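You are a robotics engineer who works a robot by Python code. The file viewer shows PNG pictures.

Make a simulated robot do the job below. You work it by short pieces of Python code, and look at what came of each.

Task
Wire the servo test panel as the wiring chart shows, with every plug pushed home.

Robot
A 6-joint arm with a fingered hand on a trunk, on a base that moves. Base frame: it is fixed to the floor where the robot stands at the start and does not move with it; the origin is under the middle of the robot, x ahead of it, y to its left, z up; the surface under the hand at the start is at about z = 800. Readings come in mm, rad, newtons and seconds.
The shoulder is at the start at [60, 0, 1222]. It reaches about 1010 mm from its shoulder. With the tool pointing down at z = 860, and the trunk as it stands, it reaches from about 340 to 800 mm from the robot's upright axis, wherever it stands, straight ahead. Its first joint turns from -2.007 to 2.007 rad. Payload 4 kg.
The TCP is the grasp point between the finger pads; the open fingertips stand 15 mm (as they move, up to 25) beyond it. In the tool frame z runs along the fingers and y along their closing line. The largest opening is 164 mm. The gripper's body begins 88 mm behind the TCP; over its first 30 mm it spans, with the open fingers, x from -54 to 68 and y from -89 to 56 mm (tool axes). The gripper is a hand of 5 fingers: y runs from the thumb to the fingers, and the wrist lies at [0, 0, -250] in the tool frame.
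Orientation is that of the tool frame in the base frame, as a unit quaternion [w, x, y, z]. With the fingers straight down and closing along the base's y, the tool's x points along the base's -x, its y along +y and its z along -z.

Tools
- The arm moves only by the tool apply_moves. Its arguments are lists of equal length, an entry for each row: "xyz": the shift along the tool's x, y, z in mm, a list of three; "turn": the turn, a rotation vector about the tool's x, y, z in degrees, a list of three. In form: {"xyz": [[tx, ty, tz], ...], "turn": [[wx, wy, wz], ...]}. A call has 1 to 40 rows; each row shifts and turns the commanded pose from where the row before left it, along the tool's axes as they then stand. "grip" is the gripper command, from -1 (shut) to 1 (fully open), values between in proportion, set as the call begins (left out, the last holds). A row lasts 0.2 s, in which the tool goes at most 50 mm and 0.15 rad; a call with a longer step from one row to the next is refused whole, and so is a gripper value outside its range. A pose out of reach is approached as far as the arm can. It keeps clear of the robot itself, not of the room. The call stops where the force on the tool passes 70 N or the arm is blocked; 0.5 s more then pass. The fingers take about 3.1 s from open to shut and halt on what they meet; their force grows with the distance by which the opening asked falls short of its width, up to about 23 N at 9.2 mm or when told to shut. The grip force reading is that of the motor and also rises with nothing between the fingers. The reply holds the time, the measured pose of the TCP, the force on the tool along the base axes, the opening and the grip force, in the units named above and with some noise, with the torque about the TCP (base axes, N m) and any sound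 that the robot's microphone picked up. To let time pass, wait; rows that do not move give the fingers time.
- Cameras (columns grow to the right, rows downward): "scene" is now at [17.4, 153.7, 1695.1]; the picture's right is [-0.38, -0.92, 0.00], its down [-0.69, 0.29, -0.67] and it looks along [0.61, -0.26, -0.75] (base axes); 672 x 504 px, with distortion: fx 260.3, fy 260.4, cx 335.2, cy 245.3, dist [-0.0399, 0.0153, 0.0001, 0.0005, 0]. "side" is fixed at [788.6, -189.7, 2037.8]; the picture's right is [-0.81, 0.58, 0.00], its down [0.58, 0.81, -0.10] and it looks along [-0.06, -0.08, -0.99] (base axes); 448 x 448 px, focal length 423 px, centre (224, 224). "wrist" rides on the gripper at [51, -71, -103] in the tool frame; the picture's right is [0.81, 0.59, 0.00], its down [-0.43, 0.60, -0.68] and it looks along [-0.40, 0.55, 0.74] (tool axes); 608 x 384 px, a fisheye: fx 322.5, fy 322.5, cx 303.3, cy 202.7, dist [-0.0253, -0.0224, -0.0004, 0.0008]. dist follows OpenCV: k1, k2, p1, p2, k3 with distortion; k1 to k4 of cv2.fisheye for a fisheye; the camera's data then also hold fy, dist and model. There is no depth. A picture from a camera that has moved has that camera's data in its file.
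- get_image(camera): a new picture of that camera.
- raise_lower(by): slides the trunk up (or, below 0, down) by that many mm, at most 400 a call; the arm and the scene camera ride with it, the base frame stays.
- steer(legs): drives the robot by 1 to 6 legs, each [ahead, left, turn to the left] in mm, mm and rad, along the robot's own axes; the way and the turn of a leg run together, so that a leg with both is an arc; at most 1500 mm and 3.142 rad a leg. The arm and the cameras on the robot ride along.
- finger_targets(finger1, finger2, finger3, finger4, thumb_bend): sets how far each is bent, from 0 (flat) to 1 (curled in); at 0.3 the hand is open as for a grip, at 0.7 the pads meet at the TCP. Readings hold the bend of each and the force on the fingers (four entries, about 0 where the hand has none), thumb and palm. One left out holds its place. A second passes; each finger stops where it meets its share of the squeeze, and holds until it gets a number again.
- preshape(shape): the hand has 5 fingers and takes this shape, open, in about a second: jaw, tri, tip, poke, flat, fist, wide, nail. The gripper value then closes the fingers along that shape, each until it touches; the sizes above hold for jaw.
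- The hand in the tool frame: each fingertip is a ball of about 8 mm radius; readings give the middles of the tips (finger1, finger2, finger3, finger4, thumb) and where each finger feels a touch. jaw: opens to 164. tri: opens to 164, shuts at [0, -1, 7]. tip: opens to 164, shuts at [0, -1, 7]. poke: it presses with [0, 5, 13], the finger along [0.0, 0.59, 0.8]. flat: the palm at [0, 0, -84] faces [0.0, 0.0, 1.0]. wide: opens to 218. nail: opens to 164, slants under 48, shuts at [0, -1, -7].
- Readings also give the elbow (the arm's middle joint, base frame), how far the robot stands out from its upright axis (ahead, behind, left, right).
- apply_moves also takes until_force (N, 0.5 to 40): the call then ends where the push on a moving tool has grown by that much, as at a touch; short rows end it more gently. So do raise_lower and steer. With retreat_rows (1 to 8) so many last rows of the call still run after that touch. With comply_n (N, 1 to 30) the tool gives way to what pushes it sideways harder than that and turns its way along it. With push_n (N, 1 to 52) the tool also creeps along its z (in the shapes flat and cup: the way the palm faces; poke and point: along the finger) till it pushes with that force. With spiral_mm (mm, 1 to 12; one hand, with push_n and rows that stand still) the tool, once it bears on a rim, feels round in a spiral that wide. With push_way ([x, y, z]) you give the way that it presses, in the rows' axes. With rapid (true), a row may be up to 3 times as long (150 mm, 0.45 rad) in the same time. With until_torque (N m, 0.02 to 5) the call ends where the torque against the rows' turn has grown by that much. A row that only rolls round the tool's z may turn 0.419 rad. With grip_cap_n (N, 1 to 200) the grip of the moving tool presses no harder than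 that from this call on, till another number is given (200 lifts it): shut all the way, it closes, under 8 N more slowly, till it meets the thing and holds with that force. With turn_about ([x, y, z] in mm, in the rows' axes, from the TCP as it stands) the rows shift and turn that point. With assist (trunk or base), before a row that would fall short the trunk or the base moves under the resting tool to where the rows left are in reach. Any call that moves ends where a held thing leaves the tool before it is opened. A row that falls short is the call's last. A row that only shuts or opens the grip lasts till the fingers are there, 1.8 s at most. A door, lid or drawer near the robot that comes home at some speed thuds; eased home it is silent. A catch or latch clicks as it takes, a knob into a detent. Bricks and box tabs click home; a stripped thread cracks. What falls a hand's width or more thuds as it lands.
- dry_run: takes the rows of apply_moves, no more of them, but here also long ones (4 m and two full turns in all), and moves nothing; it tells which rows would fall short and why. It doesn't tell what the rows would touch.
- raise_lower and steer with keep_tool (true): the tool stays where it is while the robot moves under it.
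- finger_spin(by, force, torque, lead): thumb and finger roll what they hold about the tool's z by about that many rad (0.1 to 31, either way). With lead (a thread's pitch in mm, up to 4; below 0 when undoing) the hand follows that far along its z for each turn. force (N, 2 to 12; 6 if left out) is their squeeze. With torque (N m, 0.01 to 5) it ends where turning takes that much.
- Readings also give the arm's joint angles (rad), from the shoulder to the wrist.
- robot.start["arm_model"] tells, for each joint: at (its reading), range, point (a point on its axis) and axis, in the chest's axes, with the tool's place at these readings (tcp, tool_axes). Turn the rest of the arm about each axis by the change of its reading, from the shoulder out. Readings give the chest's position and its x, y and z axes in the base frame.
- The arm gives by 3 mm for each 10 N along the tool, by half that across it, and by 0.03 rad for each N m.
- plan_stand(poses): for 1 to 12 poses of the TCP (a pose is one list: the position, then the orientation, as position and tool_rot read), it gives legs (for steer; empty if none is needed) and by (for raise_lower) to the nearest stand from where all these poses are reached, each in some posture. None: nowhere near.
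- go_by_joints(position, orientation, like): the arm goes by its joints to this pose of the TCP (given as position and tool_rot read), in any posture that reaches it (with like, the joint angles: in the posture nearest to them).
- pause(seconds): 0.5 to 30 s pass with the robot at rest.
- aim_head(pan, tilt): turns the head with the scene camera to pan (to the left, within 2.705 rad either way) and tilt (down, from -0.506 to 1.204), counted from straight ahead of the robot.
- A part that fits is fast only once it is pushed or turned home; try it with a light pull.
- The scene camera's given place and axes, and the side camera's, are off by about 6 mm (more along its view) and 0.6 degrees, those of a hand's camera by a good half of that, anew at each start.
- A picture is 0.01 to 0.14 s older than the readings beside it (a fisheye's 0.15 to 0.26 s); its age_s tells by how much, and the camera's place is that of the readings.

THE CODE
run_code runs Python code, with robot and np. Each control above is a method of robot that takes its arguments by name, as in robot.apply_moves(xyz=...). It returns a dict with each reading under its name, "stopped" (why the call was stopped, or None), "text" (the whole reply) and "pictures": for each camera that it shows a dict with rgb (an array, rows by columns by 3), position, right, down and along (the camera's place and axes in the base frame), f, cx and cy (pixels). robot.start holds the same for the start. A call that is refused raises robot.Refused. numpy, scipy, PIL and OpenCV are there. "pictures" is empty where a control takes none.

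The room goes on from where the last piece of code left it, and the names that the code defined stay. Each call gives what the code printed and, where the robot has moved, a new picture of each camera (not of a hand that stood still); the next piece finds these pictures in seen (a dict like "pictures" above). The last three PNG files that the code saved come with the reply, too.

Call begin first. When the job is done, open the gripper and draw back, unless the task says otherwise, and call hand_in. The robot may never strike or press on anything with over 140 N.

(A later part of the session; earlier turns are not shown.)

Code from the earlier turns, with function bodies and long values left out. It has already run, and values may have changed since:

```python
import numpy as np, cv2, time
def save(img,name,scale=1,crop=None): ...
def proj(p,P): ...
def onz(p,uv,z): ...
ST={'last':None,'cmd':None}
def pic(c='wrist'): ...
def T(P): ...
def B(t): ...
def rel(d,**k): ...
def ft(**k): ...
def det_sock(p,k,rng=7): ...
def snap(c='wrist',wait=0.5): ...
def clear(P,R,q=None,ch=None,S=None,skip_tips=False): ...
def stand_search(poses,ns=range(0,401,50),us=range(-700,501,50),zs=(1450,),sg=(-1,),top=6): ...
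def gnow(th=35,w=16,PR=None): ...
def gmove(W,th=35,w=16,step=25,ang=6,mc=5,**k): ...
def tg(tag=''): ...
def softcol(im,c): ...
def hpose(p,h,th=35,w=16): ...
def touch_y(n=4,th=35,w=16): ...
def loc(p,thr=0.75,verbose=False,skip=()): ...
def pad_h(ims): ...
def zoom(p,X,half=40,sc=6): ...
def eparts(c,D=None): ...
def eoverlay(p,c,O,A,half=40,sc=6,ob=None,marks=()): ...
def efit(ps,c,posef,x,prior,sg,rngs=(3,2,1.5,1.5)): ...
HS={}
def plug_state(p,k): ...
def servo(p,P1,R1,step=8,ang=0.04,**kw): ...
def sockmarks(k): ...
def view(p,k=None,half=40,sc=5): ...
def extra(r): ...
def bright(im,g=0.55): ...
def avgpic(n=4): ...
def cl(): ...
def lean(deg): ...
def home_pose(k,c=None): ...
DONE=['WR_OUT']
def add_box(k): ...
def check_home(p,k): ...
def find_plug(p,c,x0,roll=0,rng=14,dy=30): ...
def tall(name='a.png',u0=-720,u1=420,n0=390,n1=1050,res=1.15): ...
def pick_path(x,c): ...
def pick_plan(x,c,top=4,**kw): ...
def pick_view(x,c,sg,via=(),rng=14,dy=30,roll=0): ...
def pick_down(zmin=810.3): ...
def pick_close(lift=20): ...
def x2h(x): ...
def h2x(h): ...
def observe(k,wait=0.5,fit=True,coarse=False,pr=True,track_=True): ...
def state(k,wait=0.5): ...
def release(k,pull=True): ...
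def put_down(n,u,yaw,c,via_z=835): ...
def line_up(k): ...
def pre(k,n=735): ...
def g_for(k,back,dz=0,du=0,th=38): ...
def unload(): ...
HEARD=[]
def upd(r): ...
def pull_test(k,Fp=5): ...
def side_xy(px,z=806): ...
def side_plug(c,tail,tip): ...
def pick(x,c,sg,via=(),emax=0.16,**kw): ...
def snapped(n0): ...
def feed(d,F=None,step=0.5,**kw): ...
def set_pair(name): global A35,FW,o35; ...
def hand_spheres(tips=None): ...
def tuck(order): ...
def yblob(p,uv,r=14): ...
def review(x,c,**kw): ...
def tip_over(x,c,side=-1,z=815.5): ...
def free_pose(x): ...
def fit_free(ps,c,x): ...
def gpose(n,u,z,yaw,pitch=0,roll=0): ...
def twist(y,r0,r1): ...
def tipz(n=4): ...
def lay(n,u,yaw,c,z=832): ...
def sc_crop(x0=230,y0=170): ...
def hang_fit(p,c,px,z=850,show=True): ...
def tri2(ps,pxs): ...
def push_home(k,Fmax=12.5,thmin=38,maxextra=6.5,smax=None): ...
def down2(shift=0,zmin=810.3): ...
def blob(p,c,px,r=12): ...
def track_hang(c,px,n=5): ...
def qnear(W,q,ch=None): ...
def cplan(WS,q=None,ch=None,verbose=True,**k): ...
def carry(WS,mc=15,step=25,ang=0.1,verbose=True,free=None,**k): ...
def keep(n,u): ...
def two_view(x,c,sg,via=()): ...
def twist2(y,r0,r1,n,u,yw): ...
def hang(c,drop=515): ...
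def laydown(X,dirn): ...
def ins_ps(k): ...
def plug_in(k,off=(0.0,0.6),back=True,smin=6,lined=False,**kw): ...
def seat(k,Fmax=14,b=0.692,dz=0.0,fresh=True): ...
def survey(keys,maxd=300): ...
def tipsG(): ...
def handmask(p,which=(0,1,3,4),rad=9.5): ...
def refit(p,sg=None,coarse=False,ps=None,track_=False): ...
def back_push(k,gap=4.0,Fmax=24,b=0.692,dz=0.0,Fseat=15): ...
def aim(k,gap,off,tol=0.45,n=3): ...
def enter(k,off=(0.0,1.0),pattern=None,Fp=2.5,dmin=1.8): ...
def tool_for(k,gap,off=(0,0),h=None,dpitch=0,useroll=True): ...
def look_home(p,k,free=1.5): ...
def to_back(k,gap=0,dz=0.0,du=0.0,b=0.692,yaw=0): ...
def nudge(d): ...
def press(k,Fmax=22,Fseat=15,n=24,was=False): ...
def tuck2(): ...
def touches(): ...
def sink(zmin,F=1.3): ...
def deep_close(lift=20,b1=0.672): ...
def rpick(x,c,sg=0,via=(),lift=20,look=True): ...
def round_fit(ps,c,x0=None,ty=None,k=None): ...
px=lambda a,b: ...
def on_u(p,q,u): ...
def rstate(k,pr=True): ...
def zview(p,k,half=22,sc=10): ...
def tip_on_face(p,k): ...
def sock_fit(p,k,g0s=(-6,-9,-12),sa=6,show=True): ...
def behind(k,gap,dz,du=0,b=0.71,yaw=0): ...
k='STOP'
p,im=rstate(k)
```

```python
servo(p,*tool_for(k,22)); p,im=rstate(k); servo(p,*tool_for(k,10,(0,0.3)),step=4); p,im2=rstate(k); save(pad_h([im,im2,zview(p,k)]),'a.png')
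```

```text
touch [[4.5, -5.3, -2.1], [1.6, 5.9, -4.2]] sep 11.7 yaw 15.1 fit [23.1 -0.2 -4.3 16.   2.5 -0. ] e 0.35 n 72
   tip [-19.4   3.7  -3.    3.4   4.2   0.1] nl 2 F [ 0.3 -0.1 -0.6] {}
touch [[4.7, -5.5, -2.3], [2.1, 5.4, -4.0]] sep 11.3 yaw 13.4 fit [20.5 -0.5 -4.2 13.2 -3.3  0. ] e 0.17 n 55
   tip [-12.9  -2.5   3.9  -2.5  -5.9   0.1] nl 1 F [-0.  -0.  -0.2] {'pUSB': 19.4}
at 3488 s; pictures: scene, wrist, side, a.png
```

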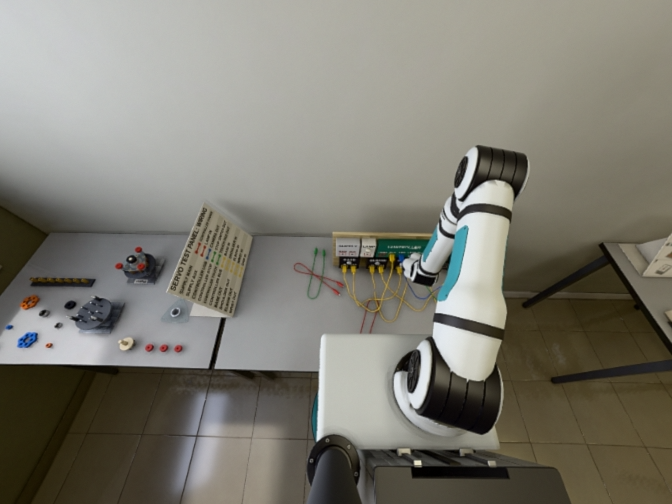

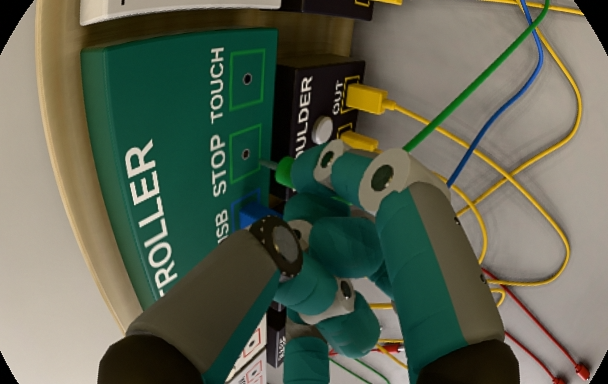

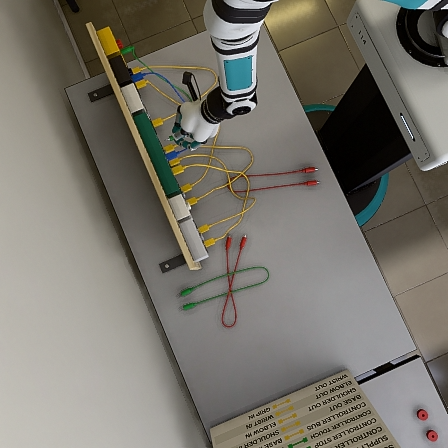

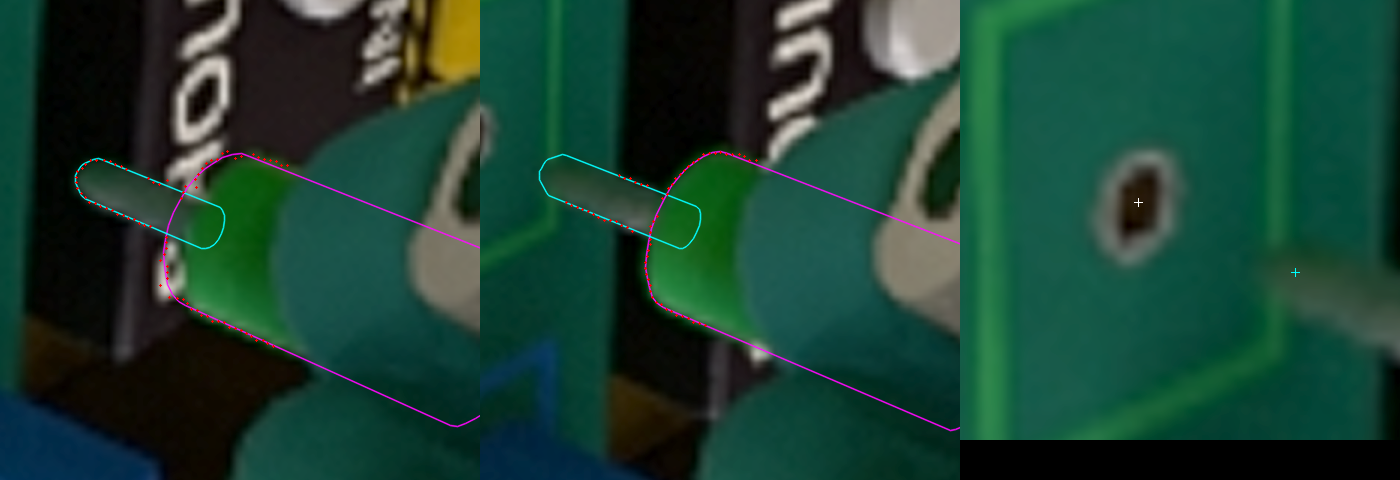

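```python
servo(p,*tool_for(k,12,(0,0.3)),step=3); p,im=rstate(k); p2,im2=rstate(k); save(pad_h([im,im2,zview(p2,k)]),'a.png')
```

```text
touch [[4.6, -5.6, -1.9], [2.0, 5.3, -4.2]] sep 11.4 yaw 13.2 fit [20.  -0.6 -3.7 11.  -6.5  0. ] e 0.25 n 65
   tip [-12.   -0.2   3.3  -2.4  -3.2  -0.2] nl 1 F [-0.   0.   0.1] {'pUSB': 17.1}
touch [[4.6, -5.5, -2.1], [2.4, 5.0, -4.1]] sep 10.8 yaw 12.2 fit [19.9 -0.7 -3.7 10.6 -7.4  0. ] e 0.25 n 65
   tip [-12.3  -0.5   3.9  -2.9  -4.2  -0.2] nl 1 F [ 0.1 -0.1  0. ] {'pUSB': 17.1}
at 3492 s; pictures: scene, wrist, side, a.png
```

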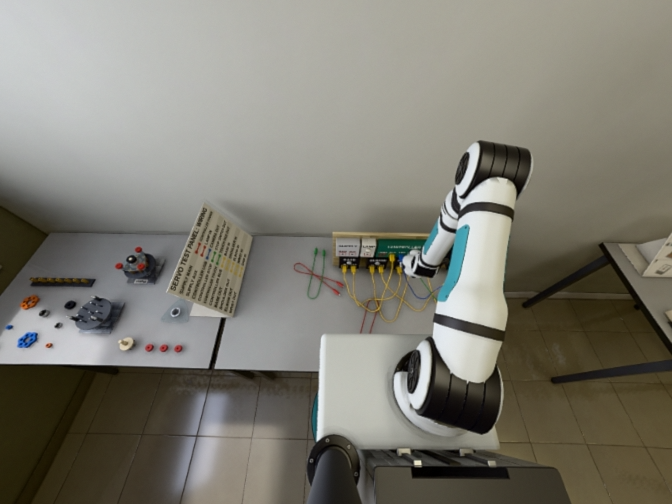

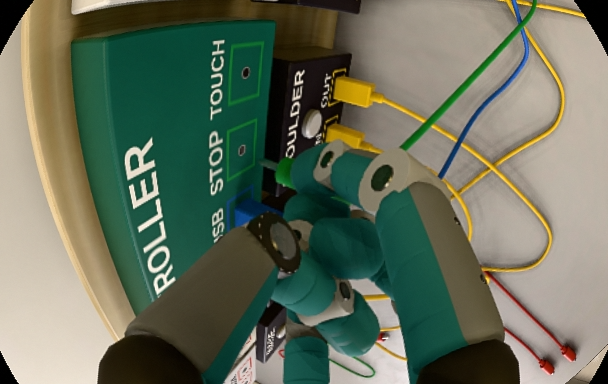

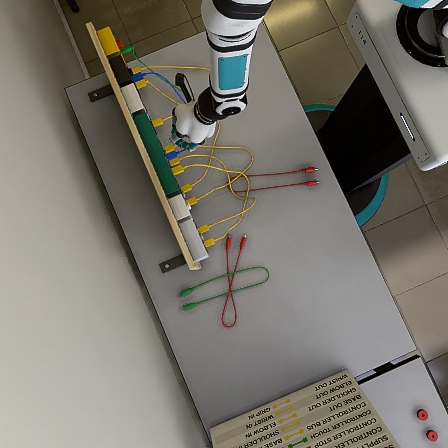

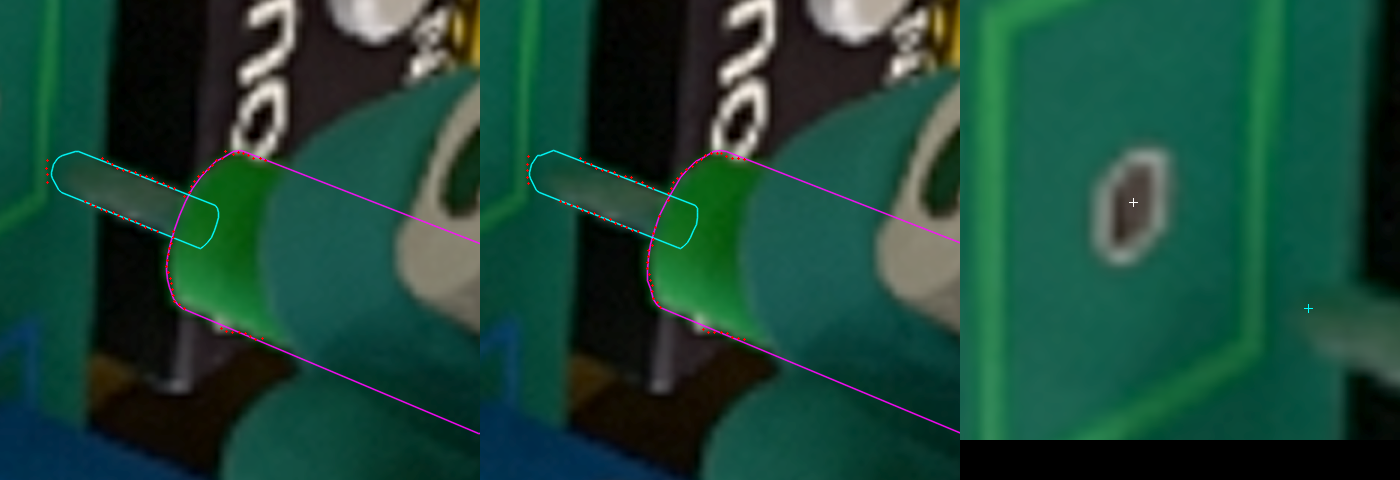

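```python
HS['h']=x2h(np.array([20.45,-0.6,-4.1,12.9,-2.0,0]))
p=snap(); 
for kk in ('STOP','TOUCH','PAD'): print(kk,det_sock(p,kk,rng=4))
loc(p,skip=DONE,verbose=True); servo(p,*tool_for(k,5,(0,0.3)),step=2); s=aim(k,3.0,(0,0.3)); print(s); p=snap(); loc(p,skip=DONE,verbose=True)
save(pad_h([zview(p,k),bright(eoverlay(p,'g',*hpose(p,HS['h']),half=40,sc=6),.7)]),'a.png'); print(cl())
```

```text
STOP (array([241.52, 149.34]), 0.7157331109046936, array([ 832.01, -380.87,  972.08]), array([[[16, 70, 54],
        [16, 69, 53],
        [15, 69, 53],
        ...,
        [10, 70, 53],
        [10, 70, 53],
        [ 9, 70, 52]],

       [[16, 70, 54],
        [15, 69, 53],
        [15, 69, 53],
        ...,
        [10, 70, 52],
        [10, 70, 52],
        [10, 70, 52]],

       [[15, 69, 53],
        [15, 69, 53],
        [15, 69, 54],
        ...,
        [10, 70, 52],
        [10, 70, 52],
        [10, 70, 52]],

       ...,

       [[11, 49, 37],
        [11, 49, 38],
        [11, 49, 38],
        ...,
        [11, 63, 48],
        [11, 63, 48],
        [11, 63, 48]],

       [[10, 45, 34],
        [10, 44, 34],
        [10, 44, 34],
        ...,
        [11, 60, 46],
        [11, 59, 45],
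        [11, 60, 46]],

       [[ 8, 38, 29],
        [ 8, 38, 29],
        [ 8, 38, 29],
        ...,
        [ 9, 54, 41],
        [10, 53, 41],
        [10, 54, 41]]], shape=(141, 165, 3), dtype=uint8))
TOUCH (array([245.73,  71.92]), 0.7890422344207764, array([ 831.82, -420.23,  971.98]), array([[[11, 70, 52],
        [10, 69, 51],
        [10, 70, 52],
        ...,
        [ 7, 66, 49],
        [ 6, 66, 49],
        [ 6, 65, 49]],

       [[11, 69, 51],
        [10, 69, 51],
        [10, 70, 52],
        ...,
        [ 5, 65, 48],
        [ 6, 65, 48],
        [ 6, 65, 49]],

       [[10, 69, 51],
        [10, 69, 51],
        [10, 70, 52],
        ...,
        [ 5, 64, 47],
        [ 6, 65, 48],
        [ 6, 65, 49]],

       ...,

       [[10, 60, 45],
        [10, 59, 45],
        [10, 59, 45],
        ...,
        [16, 65, 47],
        [17, 65, 47],
        [17, 66, 47]],

       [[ 9, 53, 40],
        [ 9, 52, 39],
        [ 9, 52, 39],
        ...,
        [18, 59, 41],
        [17, 59, 40],
        [17, 60, 40]],

       [[ 6, 45, 34],
        [ 7, 45, 33],
        [ 7, 45, 34],
        ...,
        [16, 52, 33],
        [15, 52, 33],
        [15, 52, 33]]], shape=(141, 165, 3), dtype=uint8))
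PAD None
loc [('TOUCH', 0.79)] [-1.    0.08 -0.59] [-0.06  0.04  0.05] res 0.015
[-3.15  0.21 -0.48]
loc [('TOUCH', 0.81)] [-0.75 -0.14 -0.5 ] [-0.04  0.04  0.05] res 0.015
{'mods': 23.5, 'pUSB': 12.4}
at 3500 s; pictures: scene, wrist, side, a.png
```

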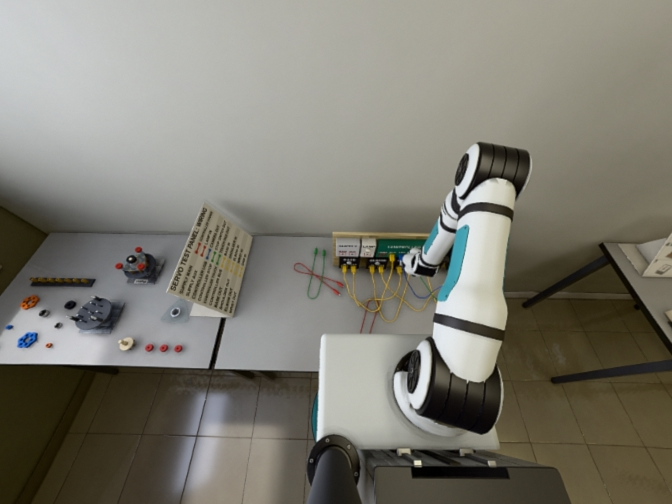

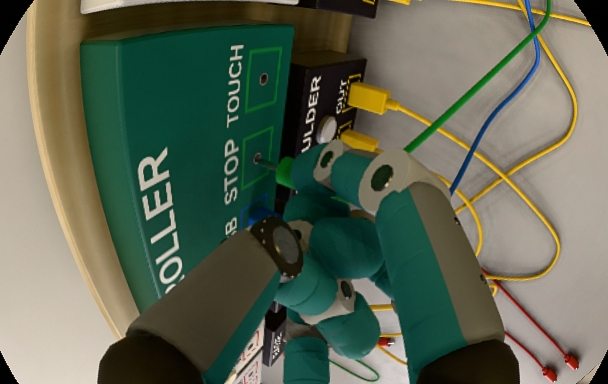

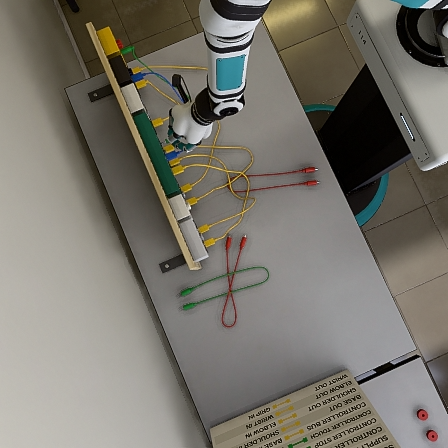

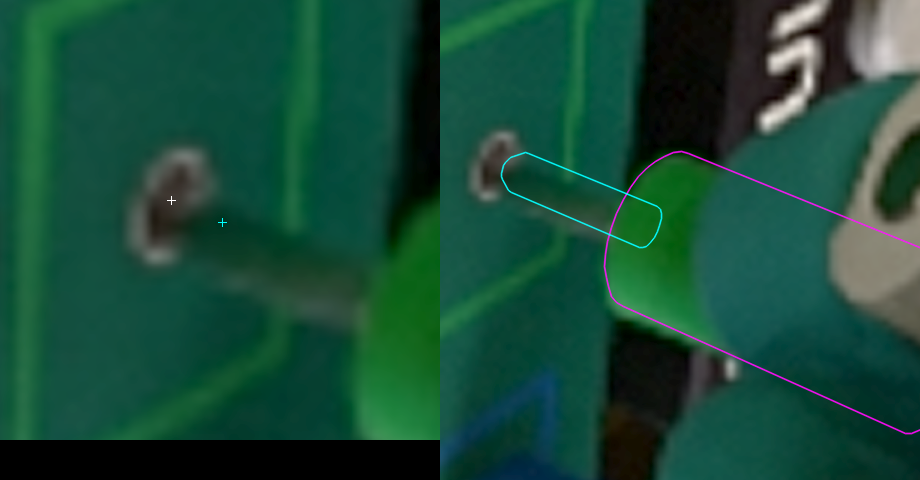

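```python
def tight_fit(ps,pr,sig=(0.6,0.6,0.6,2.5,1.5,0.01)):
    c=HS['c']; x,e,ob=efit(ps,c,lambda p,x:hpose(p,x2h(x)),pr,pr,list(sig),rngs=(2,1.5,1.2,1.2)); n=sum(o[1].sum() for o in ob[0])
    print('tight',x.round(1),'e %.2f n %.0f'%(e,n)); return x,bright(eoverlay(ps[-1],c,*hpose(ps[-1],x2h(x)),half=40,sc=8,ob=ob[-1]),.7)
ps=[loc(snap(),skip=DONE) or None for i in range(0)]
ps=[]
for i in range(3): q=snap(); loc(q,skip=DONE); ps.append(q)
print(touch_y(4).round(1)); tg()
x,im=tight_fit(ps,np.array([20.45,-0.6,-4.1,12.9,-2.0,0])); save(im,'a.png')
q['h']=x2h(x); print(plug_state(q,k))
```

```text
[[ 4.3 -5.2 -2.1]
 [ 1.7  5.3 -4.2]]
 b [0.71, 0.8, 0.71, 0.93, 1.0] f3 [-0.55  8.45  3.52] f1 [ 2.68 -8.29  6.15] ff [6.6, 0.1, 7.1, 0.0, 0.0]
tight [20.4 -0.8 -4.  14.4 -3.  -0. ] e 0.18 n 44
[-2.12 -0.47  0.62 -0.13  0.08 -0.17]
at 3503 s; pictures: scene, wrist, side, a.png
```

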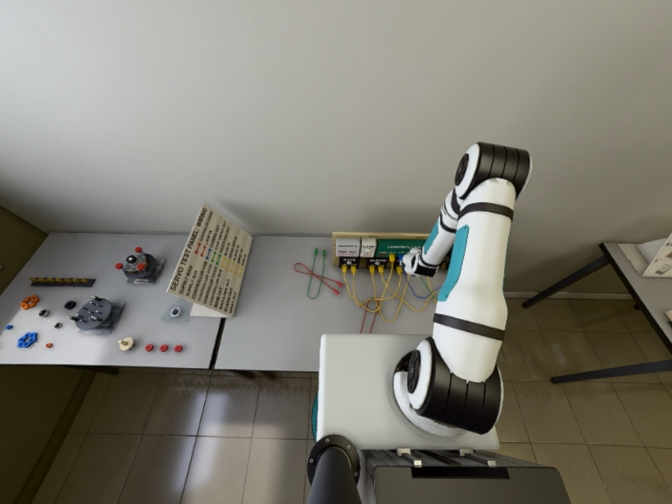

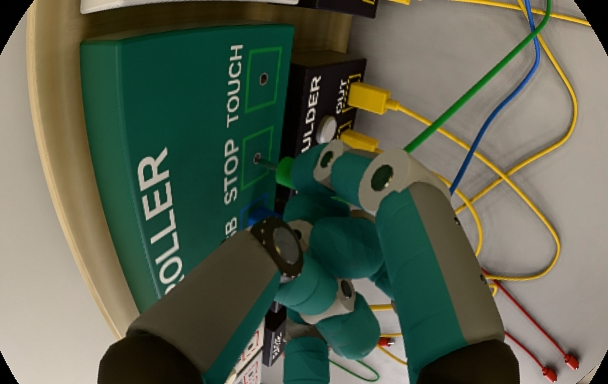

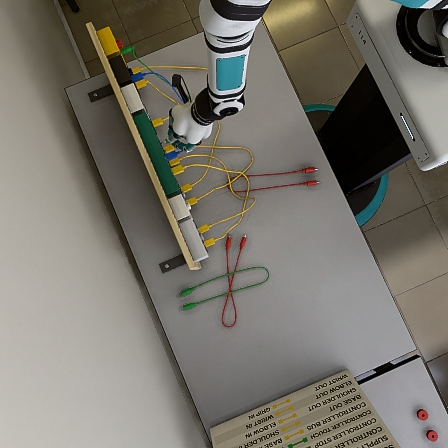

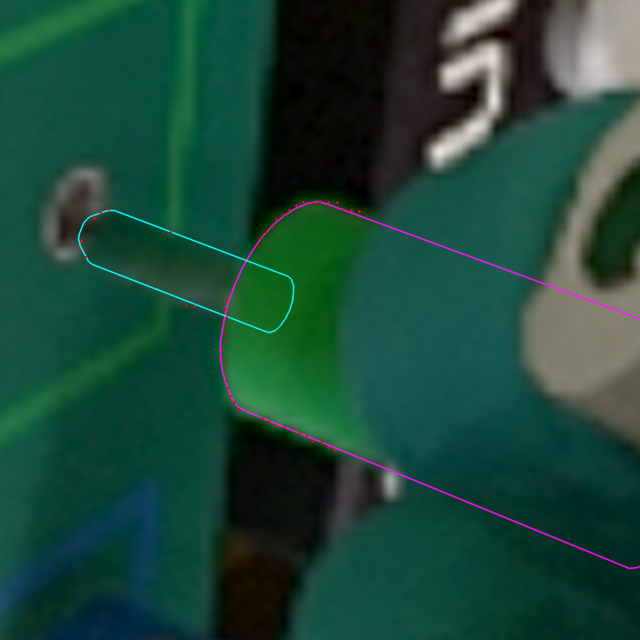

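```python
HS['h']=x2h(x); s=aim(k,2.5,(-0.2,0.3)); print(s)
r=feed(7,1.3,step=0.35); upd(robot.pause(seconds=0.5)); print(r['stopped'],T(ST['last']['mean force']).round(1),gnow(),cl())
p=snap(); loc(p,skip=DONE+[k]); p['h']=HS['h']; print(plug_state(p,k)); save(pad_h([zview(p,k),bright(eoverlay(p,'g',*hpose(p,HS['h']),half=40,sc=6),.7)]),'a.png')
```

```text
[-1.87  0.    0.07]
stopped in row 19: the held thing left the tool; the commanded pose is now the measured one [ 0.1 -0.1 -0.1] [ 800.39 -379.85  975.73  -13.2     1.89   -0.63] {'mods': 19.1, 'pUSB': 12.2}
[ 2.31 -1.11  0.83  1.4  -1.03 -0.12]
at 3514 s; pictures: scene, wrist, side, a.png
```

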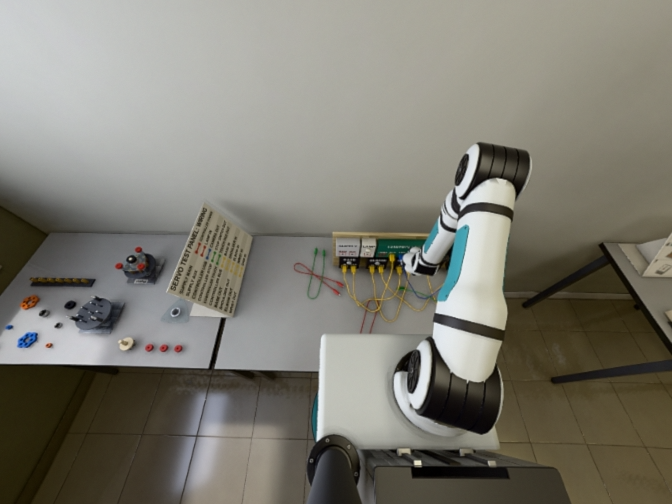

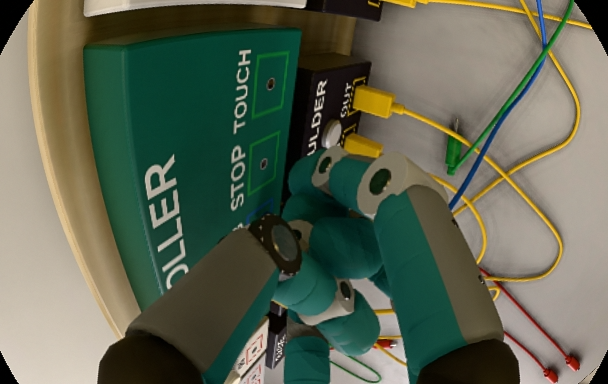

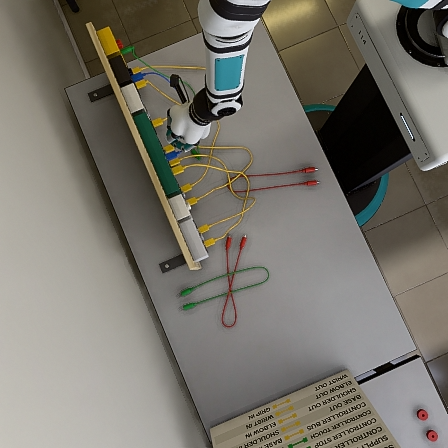

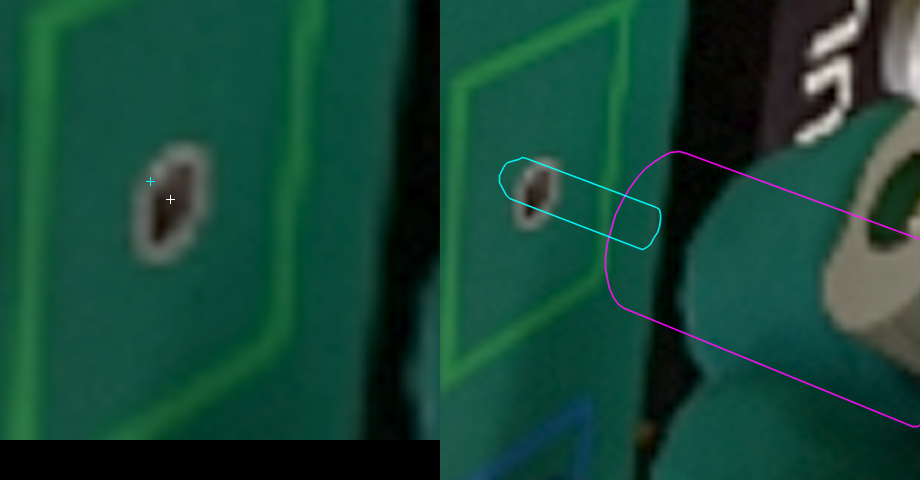

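```python
print(ST['last']['text'][-900:]); print(HEARD[-3:])
rel([-40,0,10],step=8); ft(finger1=0.645,finger3=0.645); 
p=snap(); save(pad_h([zoom(p,(470,150),70,5),zoom(pic('side'),(200,150),50,7)]),'a.png')
```

```text
time: 3513.8
position: [703.2, -538.6, 983.3]
tool_rot: [0.216, -0.239, 0.928, -0.186]
ft_force: [0.2, 0.9, 0.2]
mean force: [-0.04, -0.02, -0.23]
wrist_torque: [-0.01, -0.01, 0.0]
width: 47.4
grip_force: 0.1
shape: fingers
bend: [0.72, 0.8, 0.72, 0.93, 1.0]
finger forces: [0.0, 0.1, 0.0, 0.1, 0.0, 0.0]
fingertips: [[5.0, -3.6, 1.4], [-0.7, -2.7, -13.2], [-3.3, 6.1, 0.7], [17.7, 4.5, -32.5], [-0.1, 30.4, -50.2]]
joint angles: [0.267, 1.033, 0.0, 2.08, -0.021, -0.55, -2.531]
elbow: [534.9, -456.5, 1595.9]
trunk travel left (down, up): [-978.0, 12.0]
robot x, y, heading: [188.8, -295.4, -0.209]
stands out: [575.0, 346.0, 308.0, 308.0]
chest position: [192.9, -296.1, 1449.9]
chest axes: [[0.9784, -0.2068, -0.0016], [0.2068, 0.9784, -0.0003], [0.0017, 0.0, 1.0]]
head pan, tilt: [0.002, 1.002]
[(2568.0, 'heard: snap'), (3032.6, 'heard: snap'), (3374.8, 'heard: snap')]
at 3517 s; pictures: scene, wrist, side, a.png
```

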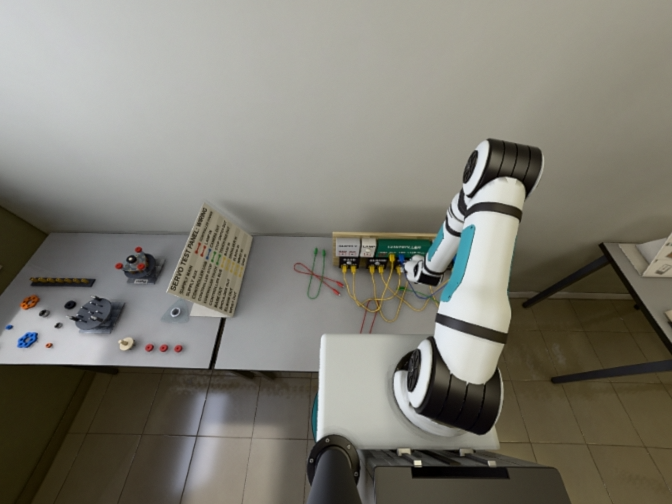

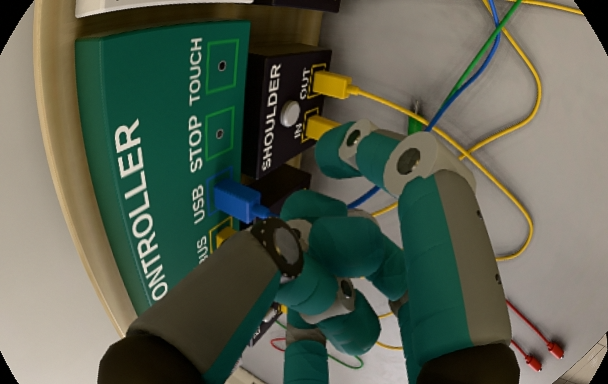

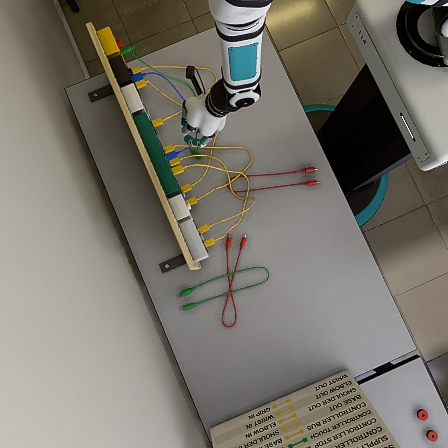

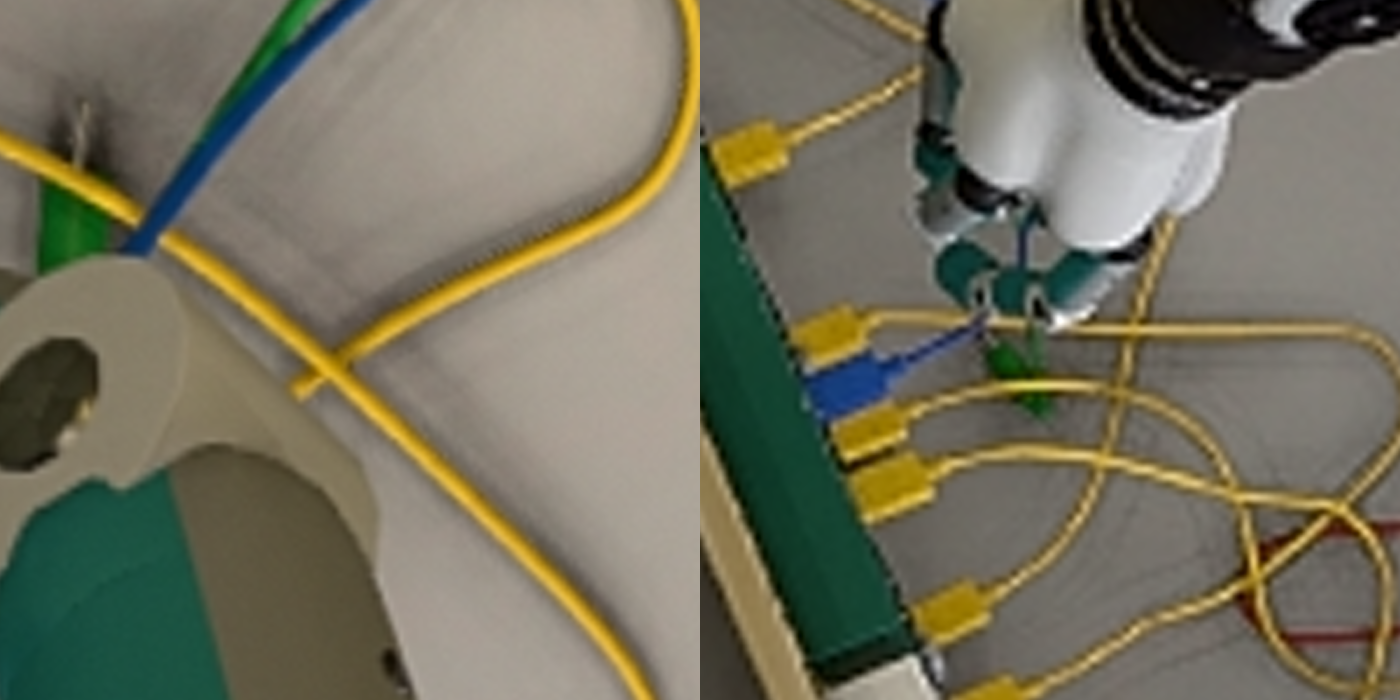

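```python
gmove([(720,-390,1010,0)]); keep(150,-300); gmove([(640,-420,1020,0)]); p=snap(); 
save(bright(cv2.resize(p['rgb'],None,fx=2.2,fy=2.2,interpolation=cv2.INTER_CUBIC),.8),'a.png'); save(zoom(pic('side'),(190,105),85,6),'b.png')
```

```text
base (array([ 151.94, -299.46]), np.float64(0.0022345455079589016)) None
None [ 721.43 -390.24 1009.47   -0.12    0.18   -0.08] [0.244, 0.949, 0.0, 2.115, -0.269, -0.534, -2.478]
at 3523 s; pictures: scene, wrist, side, a.png, b.png
```

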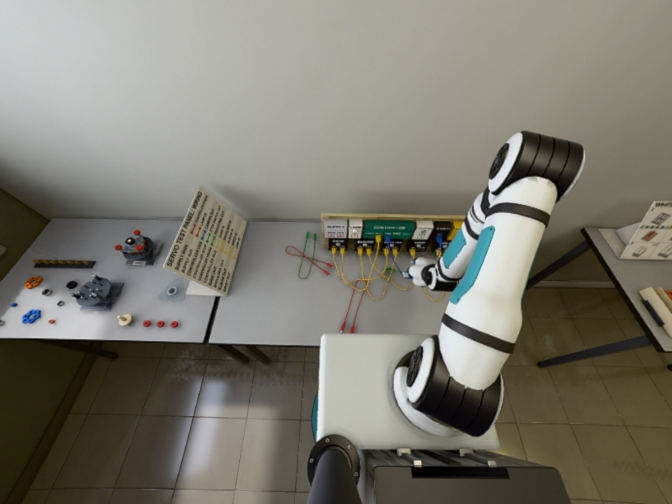

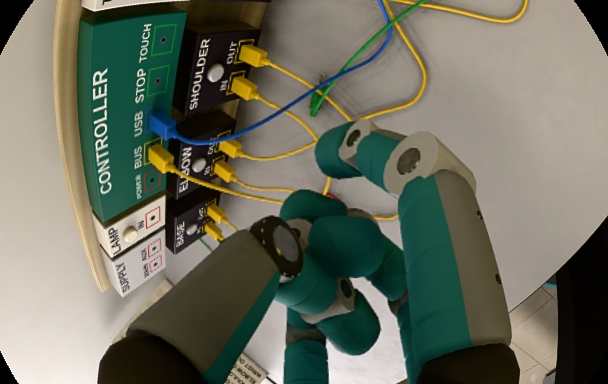

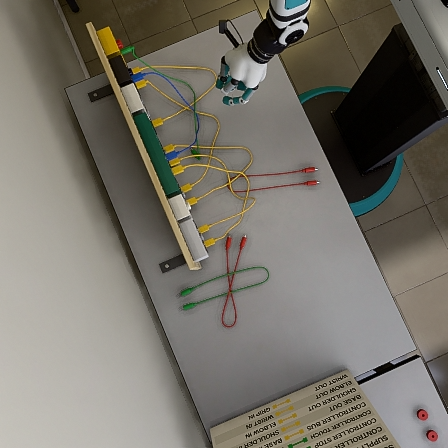

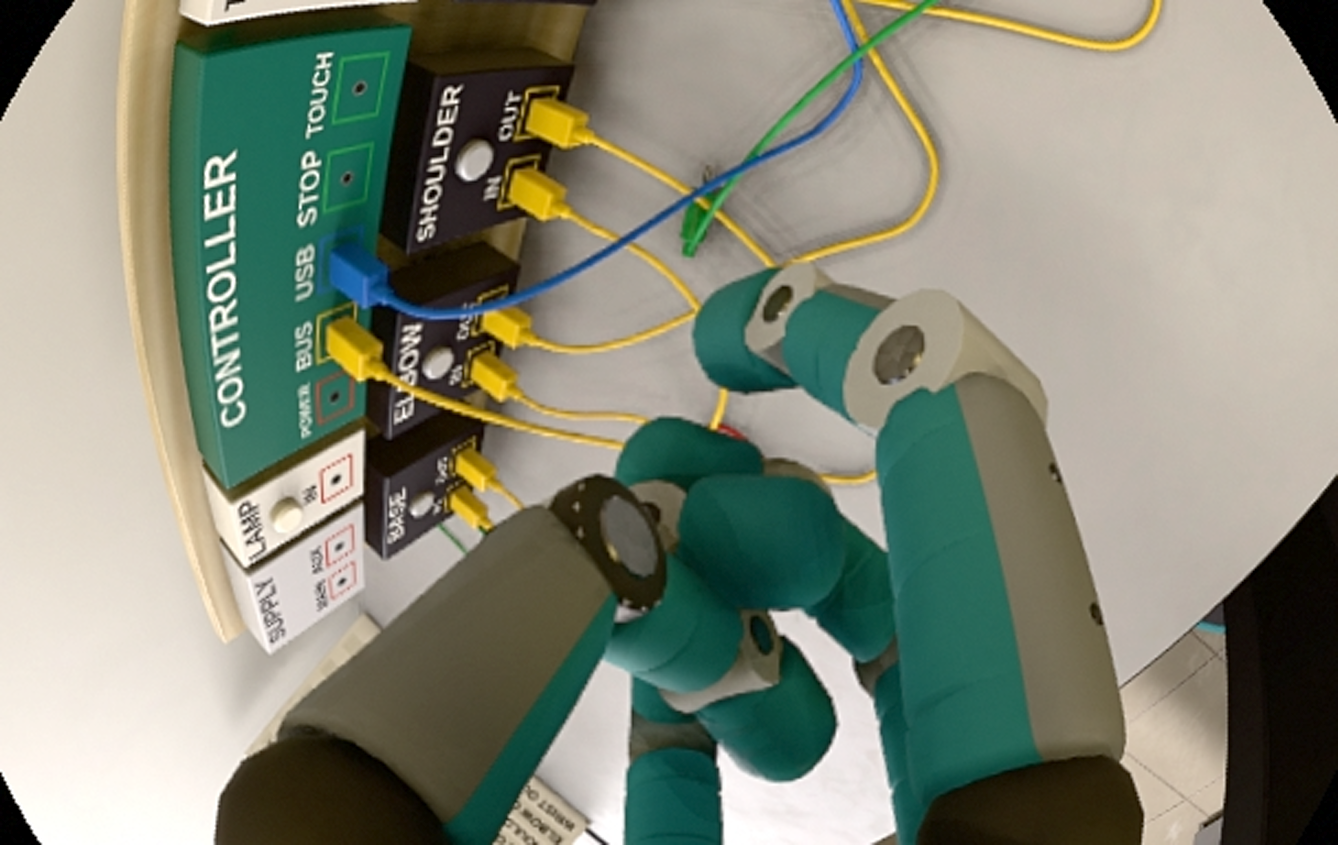

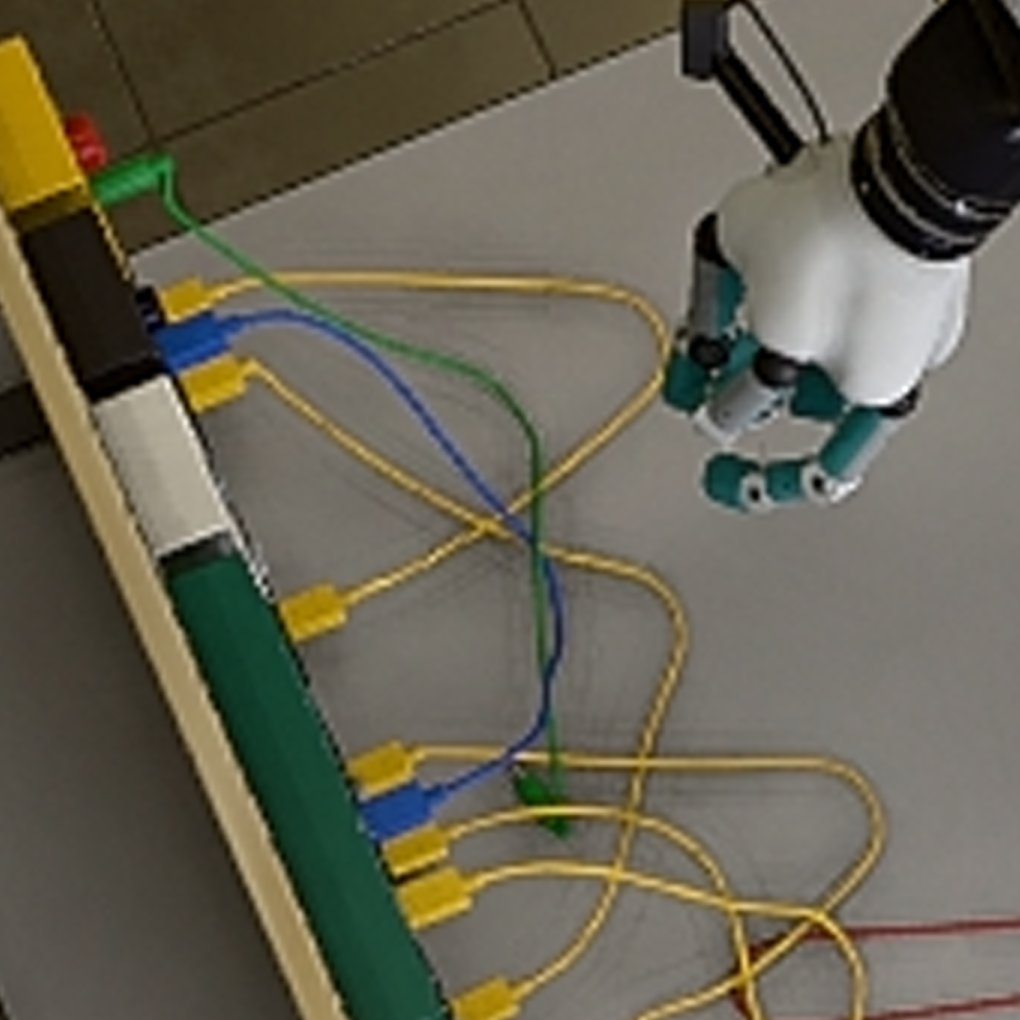

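```python
p1=snap(); gmove([(620,-500,960,10)]); p2=snap(); gmove([(600,-480,930,45)]); p3=snap(); sd=pic('side')
save(pad_h([bright(cv2.resize(q['rgb'],None,fx=1.3,fy=1.3,interpolation=cv2.INTER_CUBIC),.8) for q in (p2,p3)]),'a.png')
```

```text
at 3528 s; pictures: scene, wrist, side, a.png
```

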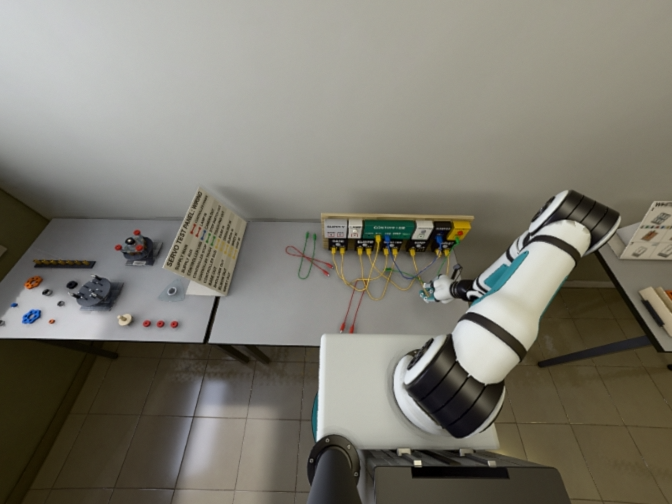

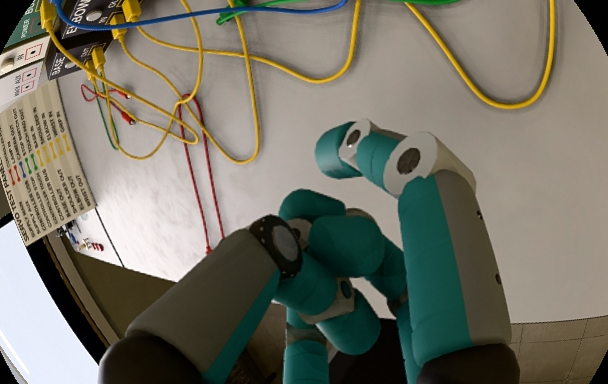

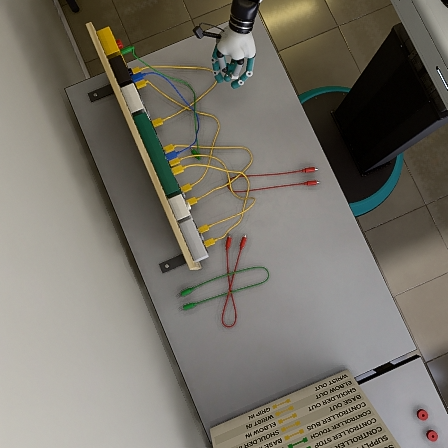

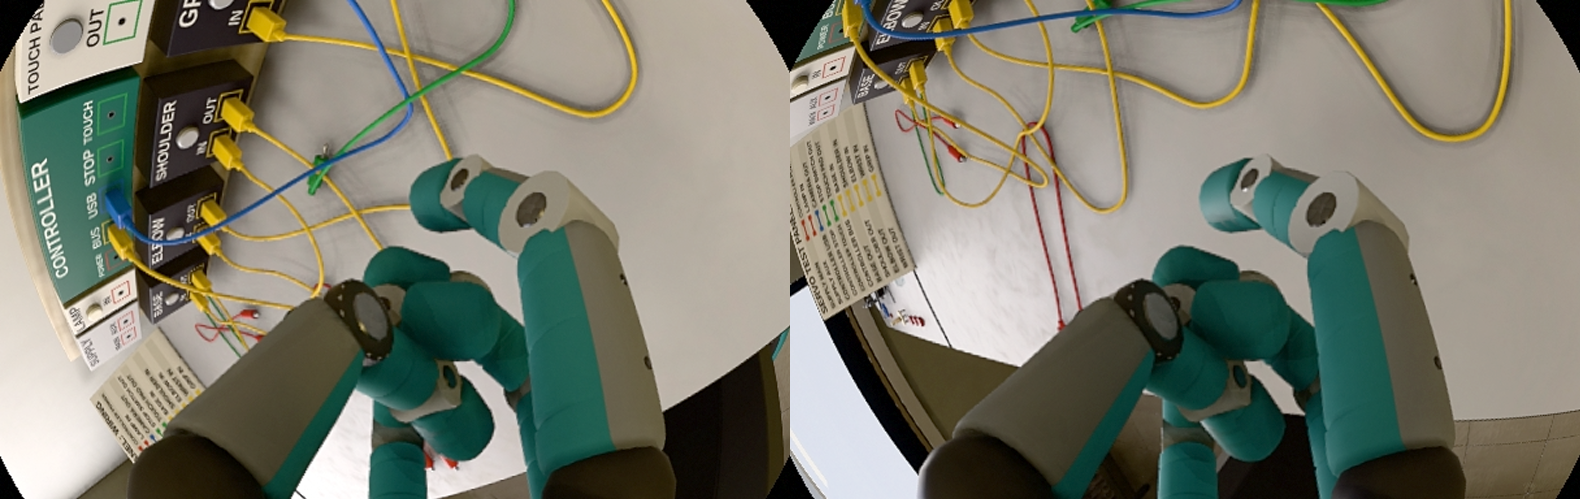

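```python
from scipy.ndimage import map_coordinates
sc0=pic('scene')
def trace(sd,pxs,views,c,z0=800,z1=985,fix=(-2,-3)):
    M=[cv2.GaussianBlur(softcol(q['rgb'],c),(0,0),1.0) for q in views]; out=[]
    for px in pxs:
        zs=np.arange(z0,z1,1.0); X=np.array([B(T(onz(sd,px,z)[0])+[*fix,0]) for z in zs]); row=[]
        for q,m in zip(views,M):
            uv=proj(q,X); s=map_coordinates(m,[uv[:,1],uv[:,0]],order=1,cval=0); i=s.argmax(); row.append((T(X[i]).round(0).tolist(),round(float(s[i]),2)))
        print(np.round(px,1),row)
zp=lambda a,b:(190-85+a/6,105-85+b/6)
trace(sd,[zp(*a) for a in [(250,265),(350,330),(420,355),(480,378),(520,415),(535,460),(538,500),(540,620),(553,740)]],[p1,p2,p3,sc0],'g')
trace(sd,[zp(*a) for a in [(400,385),(450,450),(500,510),(550,580),(555,660)]],[p1,p2,sc0],'b')
```

```text
[146.7  64.2] [([779.0, -683.0, 800.0], 0.0), ([779.0, -683.0, 800.0], 0.0), ([779.0, -683.0, 800.0], 0.0), ([781.0, -633.0, 894.0], 0.16)]
[163.3  75. ] [([746.0, -631.0, 800.0], 0.0), ([746.0, -631.0, 800.0], 0.0), ([746.0, -631.0, 800.0], 0.0), ([747.0, -614.0, 835.0], 0.03)]
[175.   79.2] [([718.0, -605.0, 800.0], 0.0), ([718.0, -605.0, 800.0], 0.0), ([718.0, -605.0, 800.0], 0.0), ([719.0, -597.0, 817.0], 0.03)]
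[185.  83.] [([695.0, -581.0, 800.0], 0.0), ([695.0, -581.0, 800.0], 0.0), ([695.0, -581.0, 800.0], 0.0), ([699.0, -563.0, 840.0], 0.0)]
[191.7  89.2] [([684.0, -555.0, 800.0], 0.0), ([684.0, -555.0, 800.0], 0.62), ([684.0, -555.0, 800.0], 0.0), ([684.0, -555.0, 800.0], 0.0)]
[194.2  96.7] [([686.0, -531.0, 800.0], 0.0), ([686.0, -531.0, 800.0], 0.39), ([686.0, -531.0, 800.0], 0.0), ([686.0, -531.0, 800.0], 0.0)]
[194.7 103.3] [([694.0, -507.0, 810.0], 0.82), ([693.0, -511.0, 800.0], 0.86), ([693.0, -511.0, 800.0], 0.0), ([693.0, -511.0, 800.0], 0.01)]
[195.  123.3] [([719.0, -444.0, 826.0], 0.86), ([719.0, -445.0, 823.0], 0.87), ([717.0, -453.0, 800.0], 0.0), ([717.0, -453.0, 800.0], 0.0)]
[197.2 143.3] [([738.0, -380.0, 846.0], 0.99), ([737.0, -385.0, 828.0], 0.7), ([738.0, -381.0, 843.0], 0.05), ([735.0, -394.0, 800.0], 0.07)]
[171.7  84.2] [([734.0, -594.0, 800.0], 0.0), ([734.0, -594.0, 800.0], 0.0), ([739.0, -556.0, 883.0], 0.14)]
[180.  95.] [([724.0, -553.0, 800.0], 0.0), ([729.0, -523.0, 870.0], 0.92), ([726.0, -538.0, 835.0], 0.02)]
[188.3 105. ] [([716.0, -497.0, 842.0], 0.88), ([716.0, -497.0, 842.0], 0.92), ([714.0, -507.0, 817.0], 0.04)]
[196.7 116.7] [([705.0, -467.0, 809.0], 0.9), ([719.0, -407.0, 974.0], 0.92), ([704.0, -470.0, 800.0], 0.08)]
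[197.5 130. ] [([730.0, -376.0, 968.0], 0.93), ([727.0, -393.0, 916.0], 0.93), ([718.0, -431.0, 800.0], 0.08)]
at 3528 s; pictures: none, as the robot has not moved
```

```python
gmove([(640,-530,900,25)]); q1=snap(); gmove([(640,-545,860,25)]); q2=snap(); print(cl()); gmove([(650,-570,880,45)]); q3=snap(); print(cl())
save(pad_h([bright(cv2.resize(q['rgb'],None,fx=1.3,fy=1.3,interpolation=cv2.INTER_CUBIC),.8) for q in (q1,q2)]),'a.png')
```

```text
{}
{}
at 3533 s; pictures: scene, wrist, side, a.png
```

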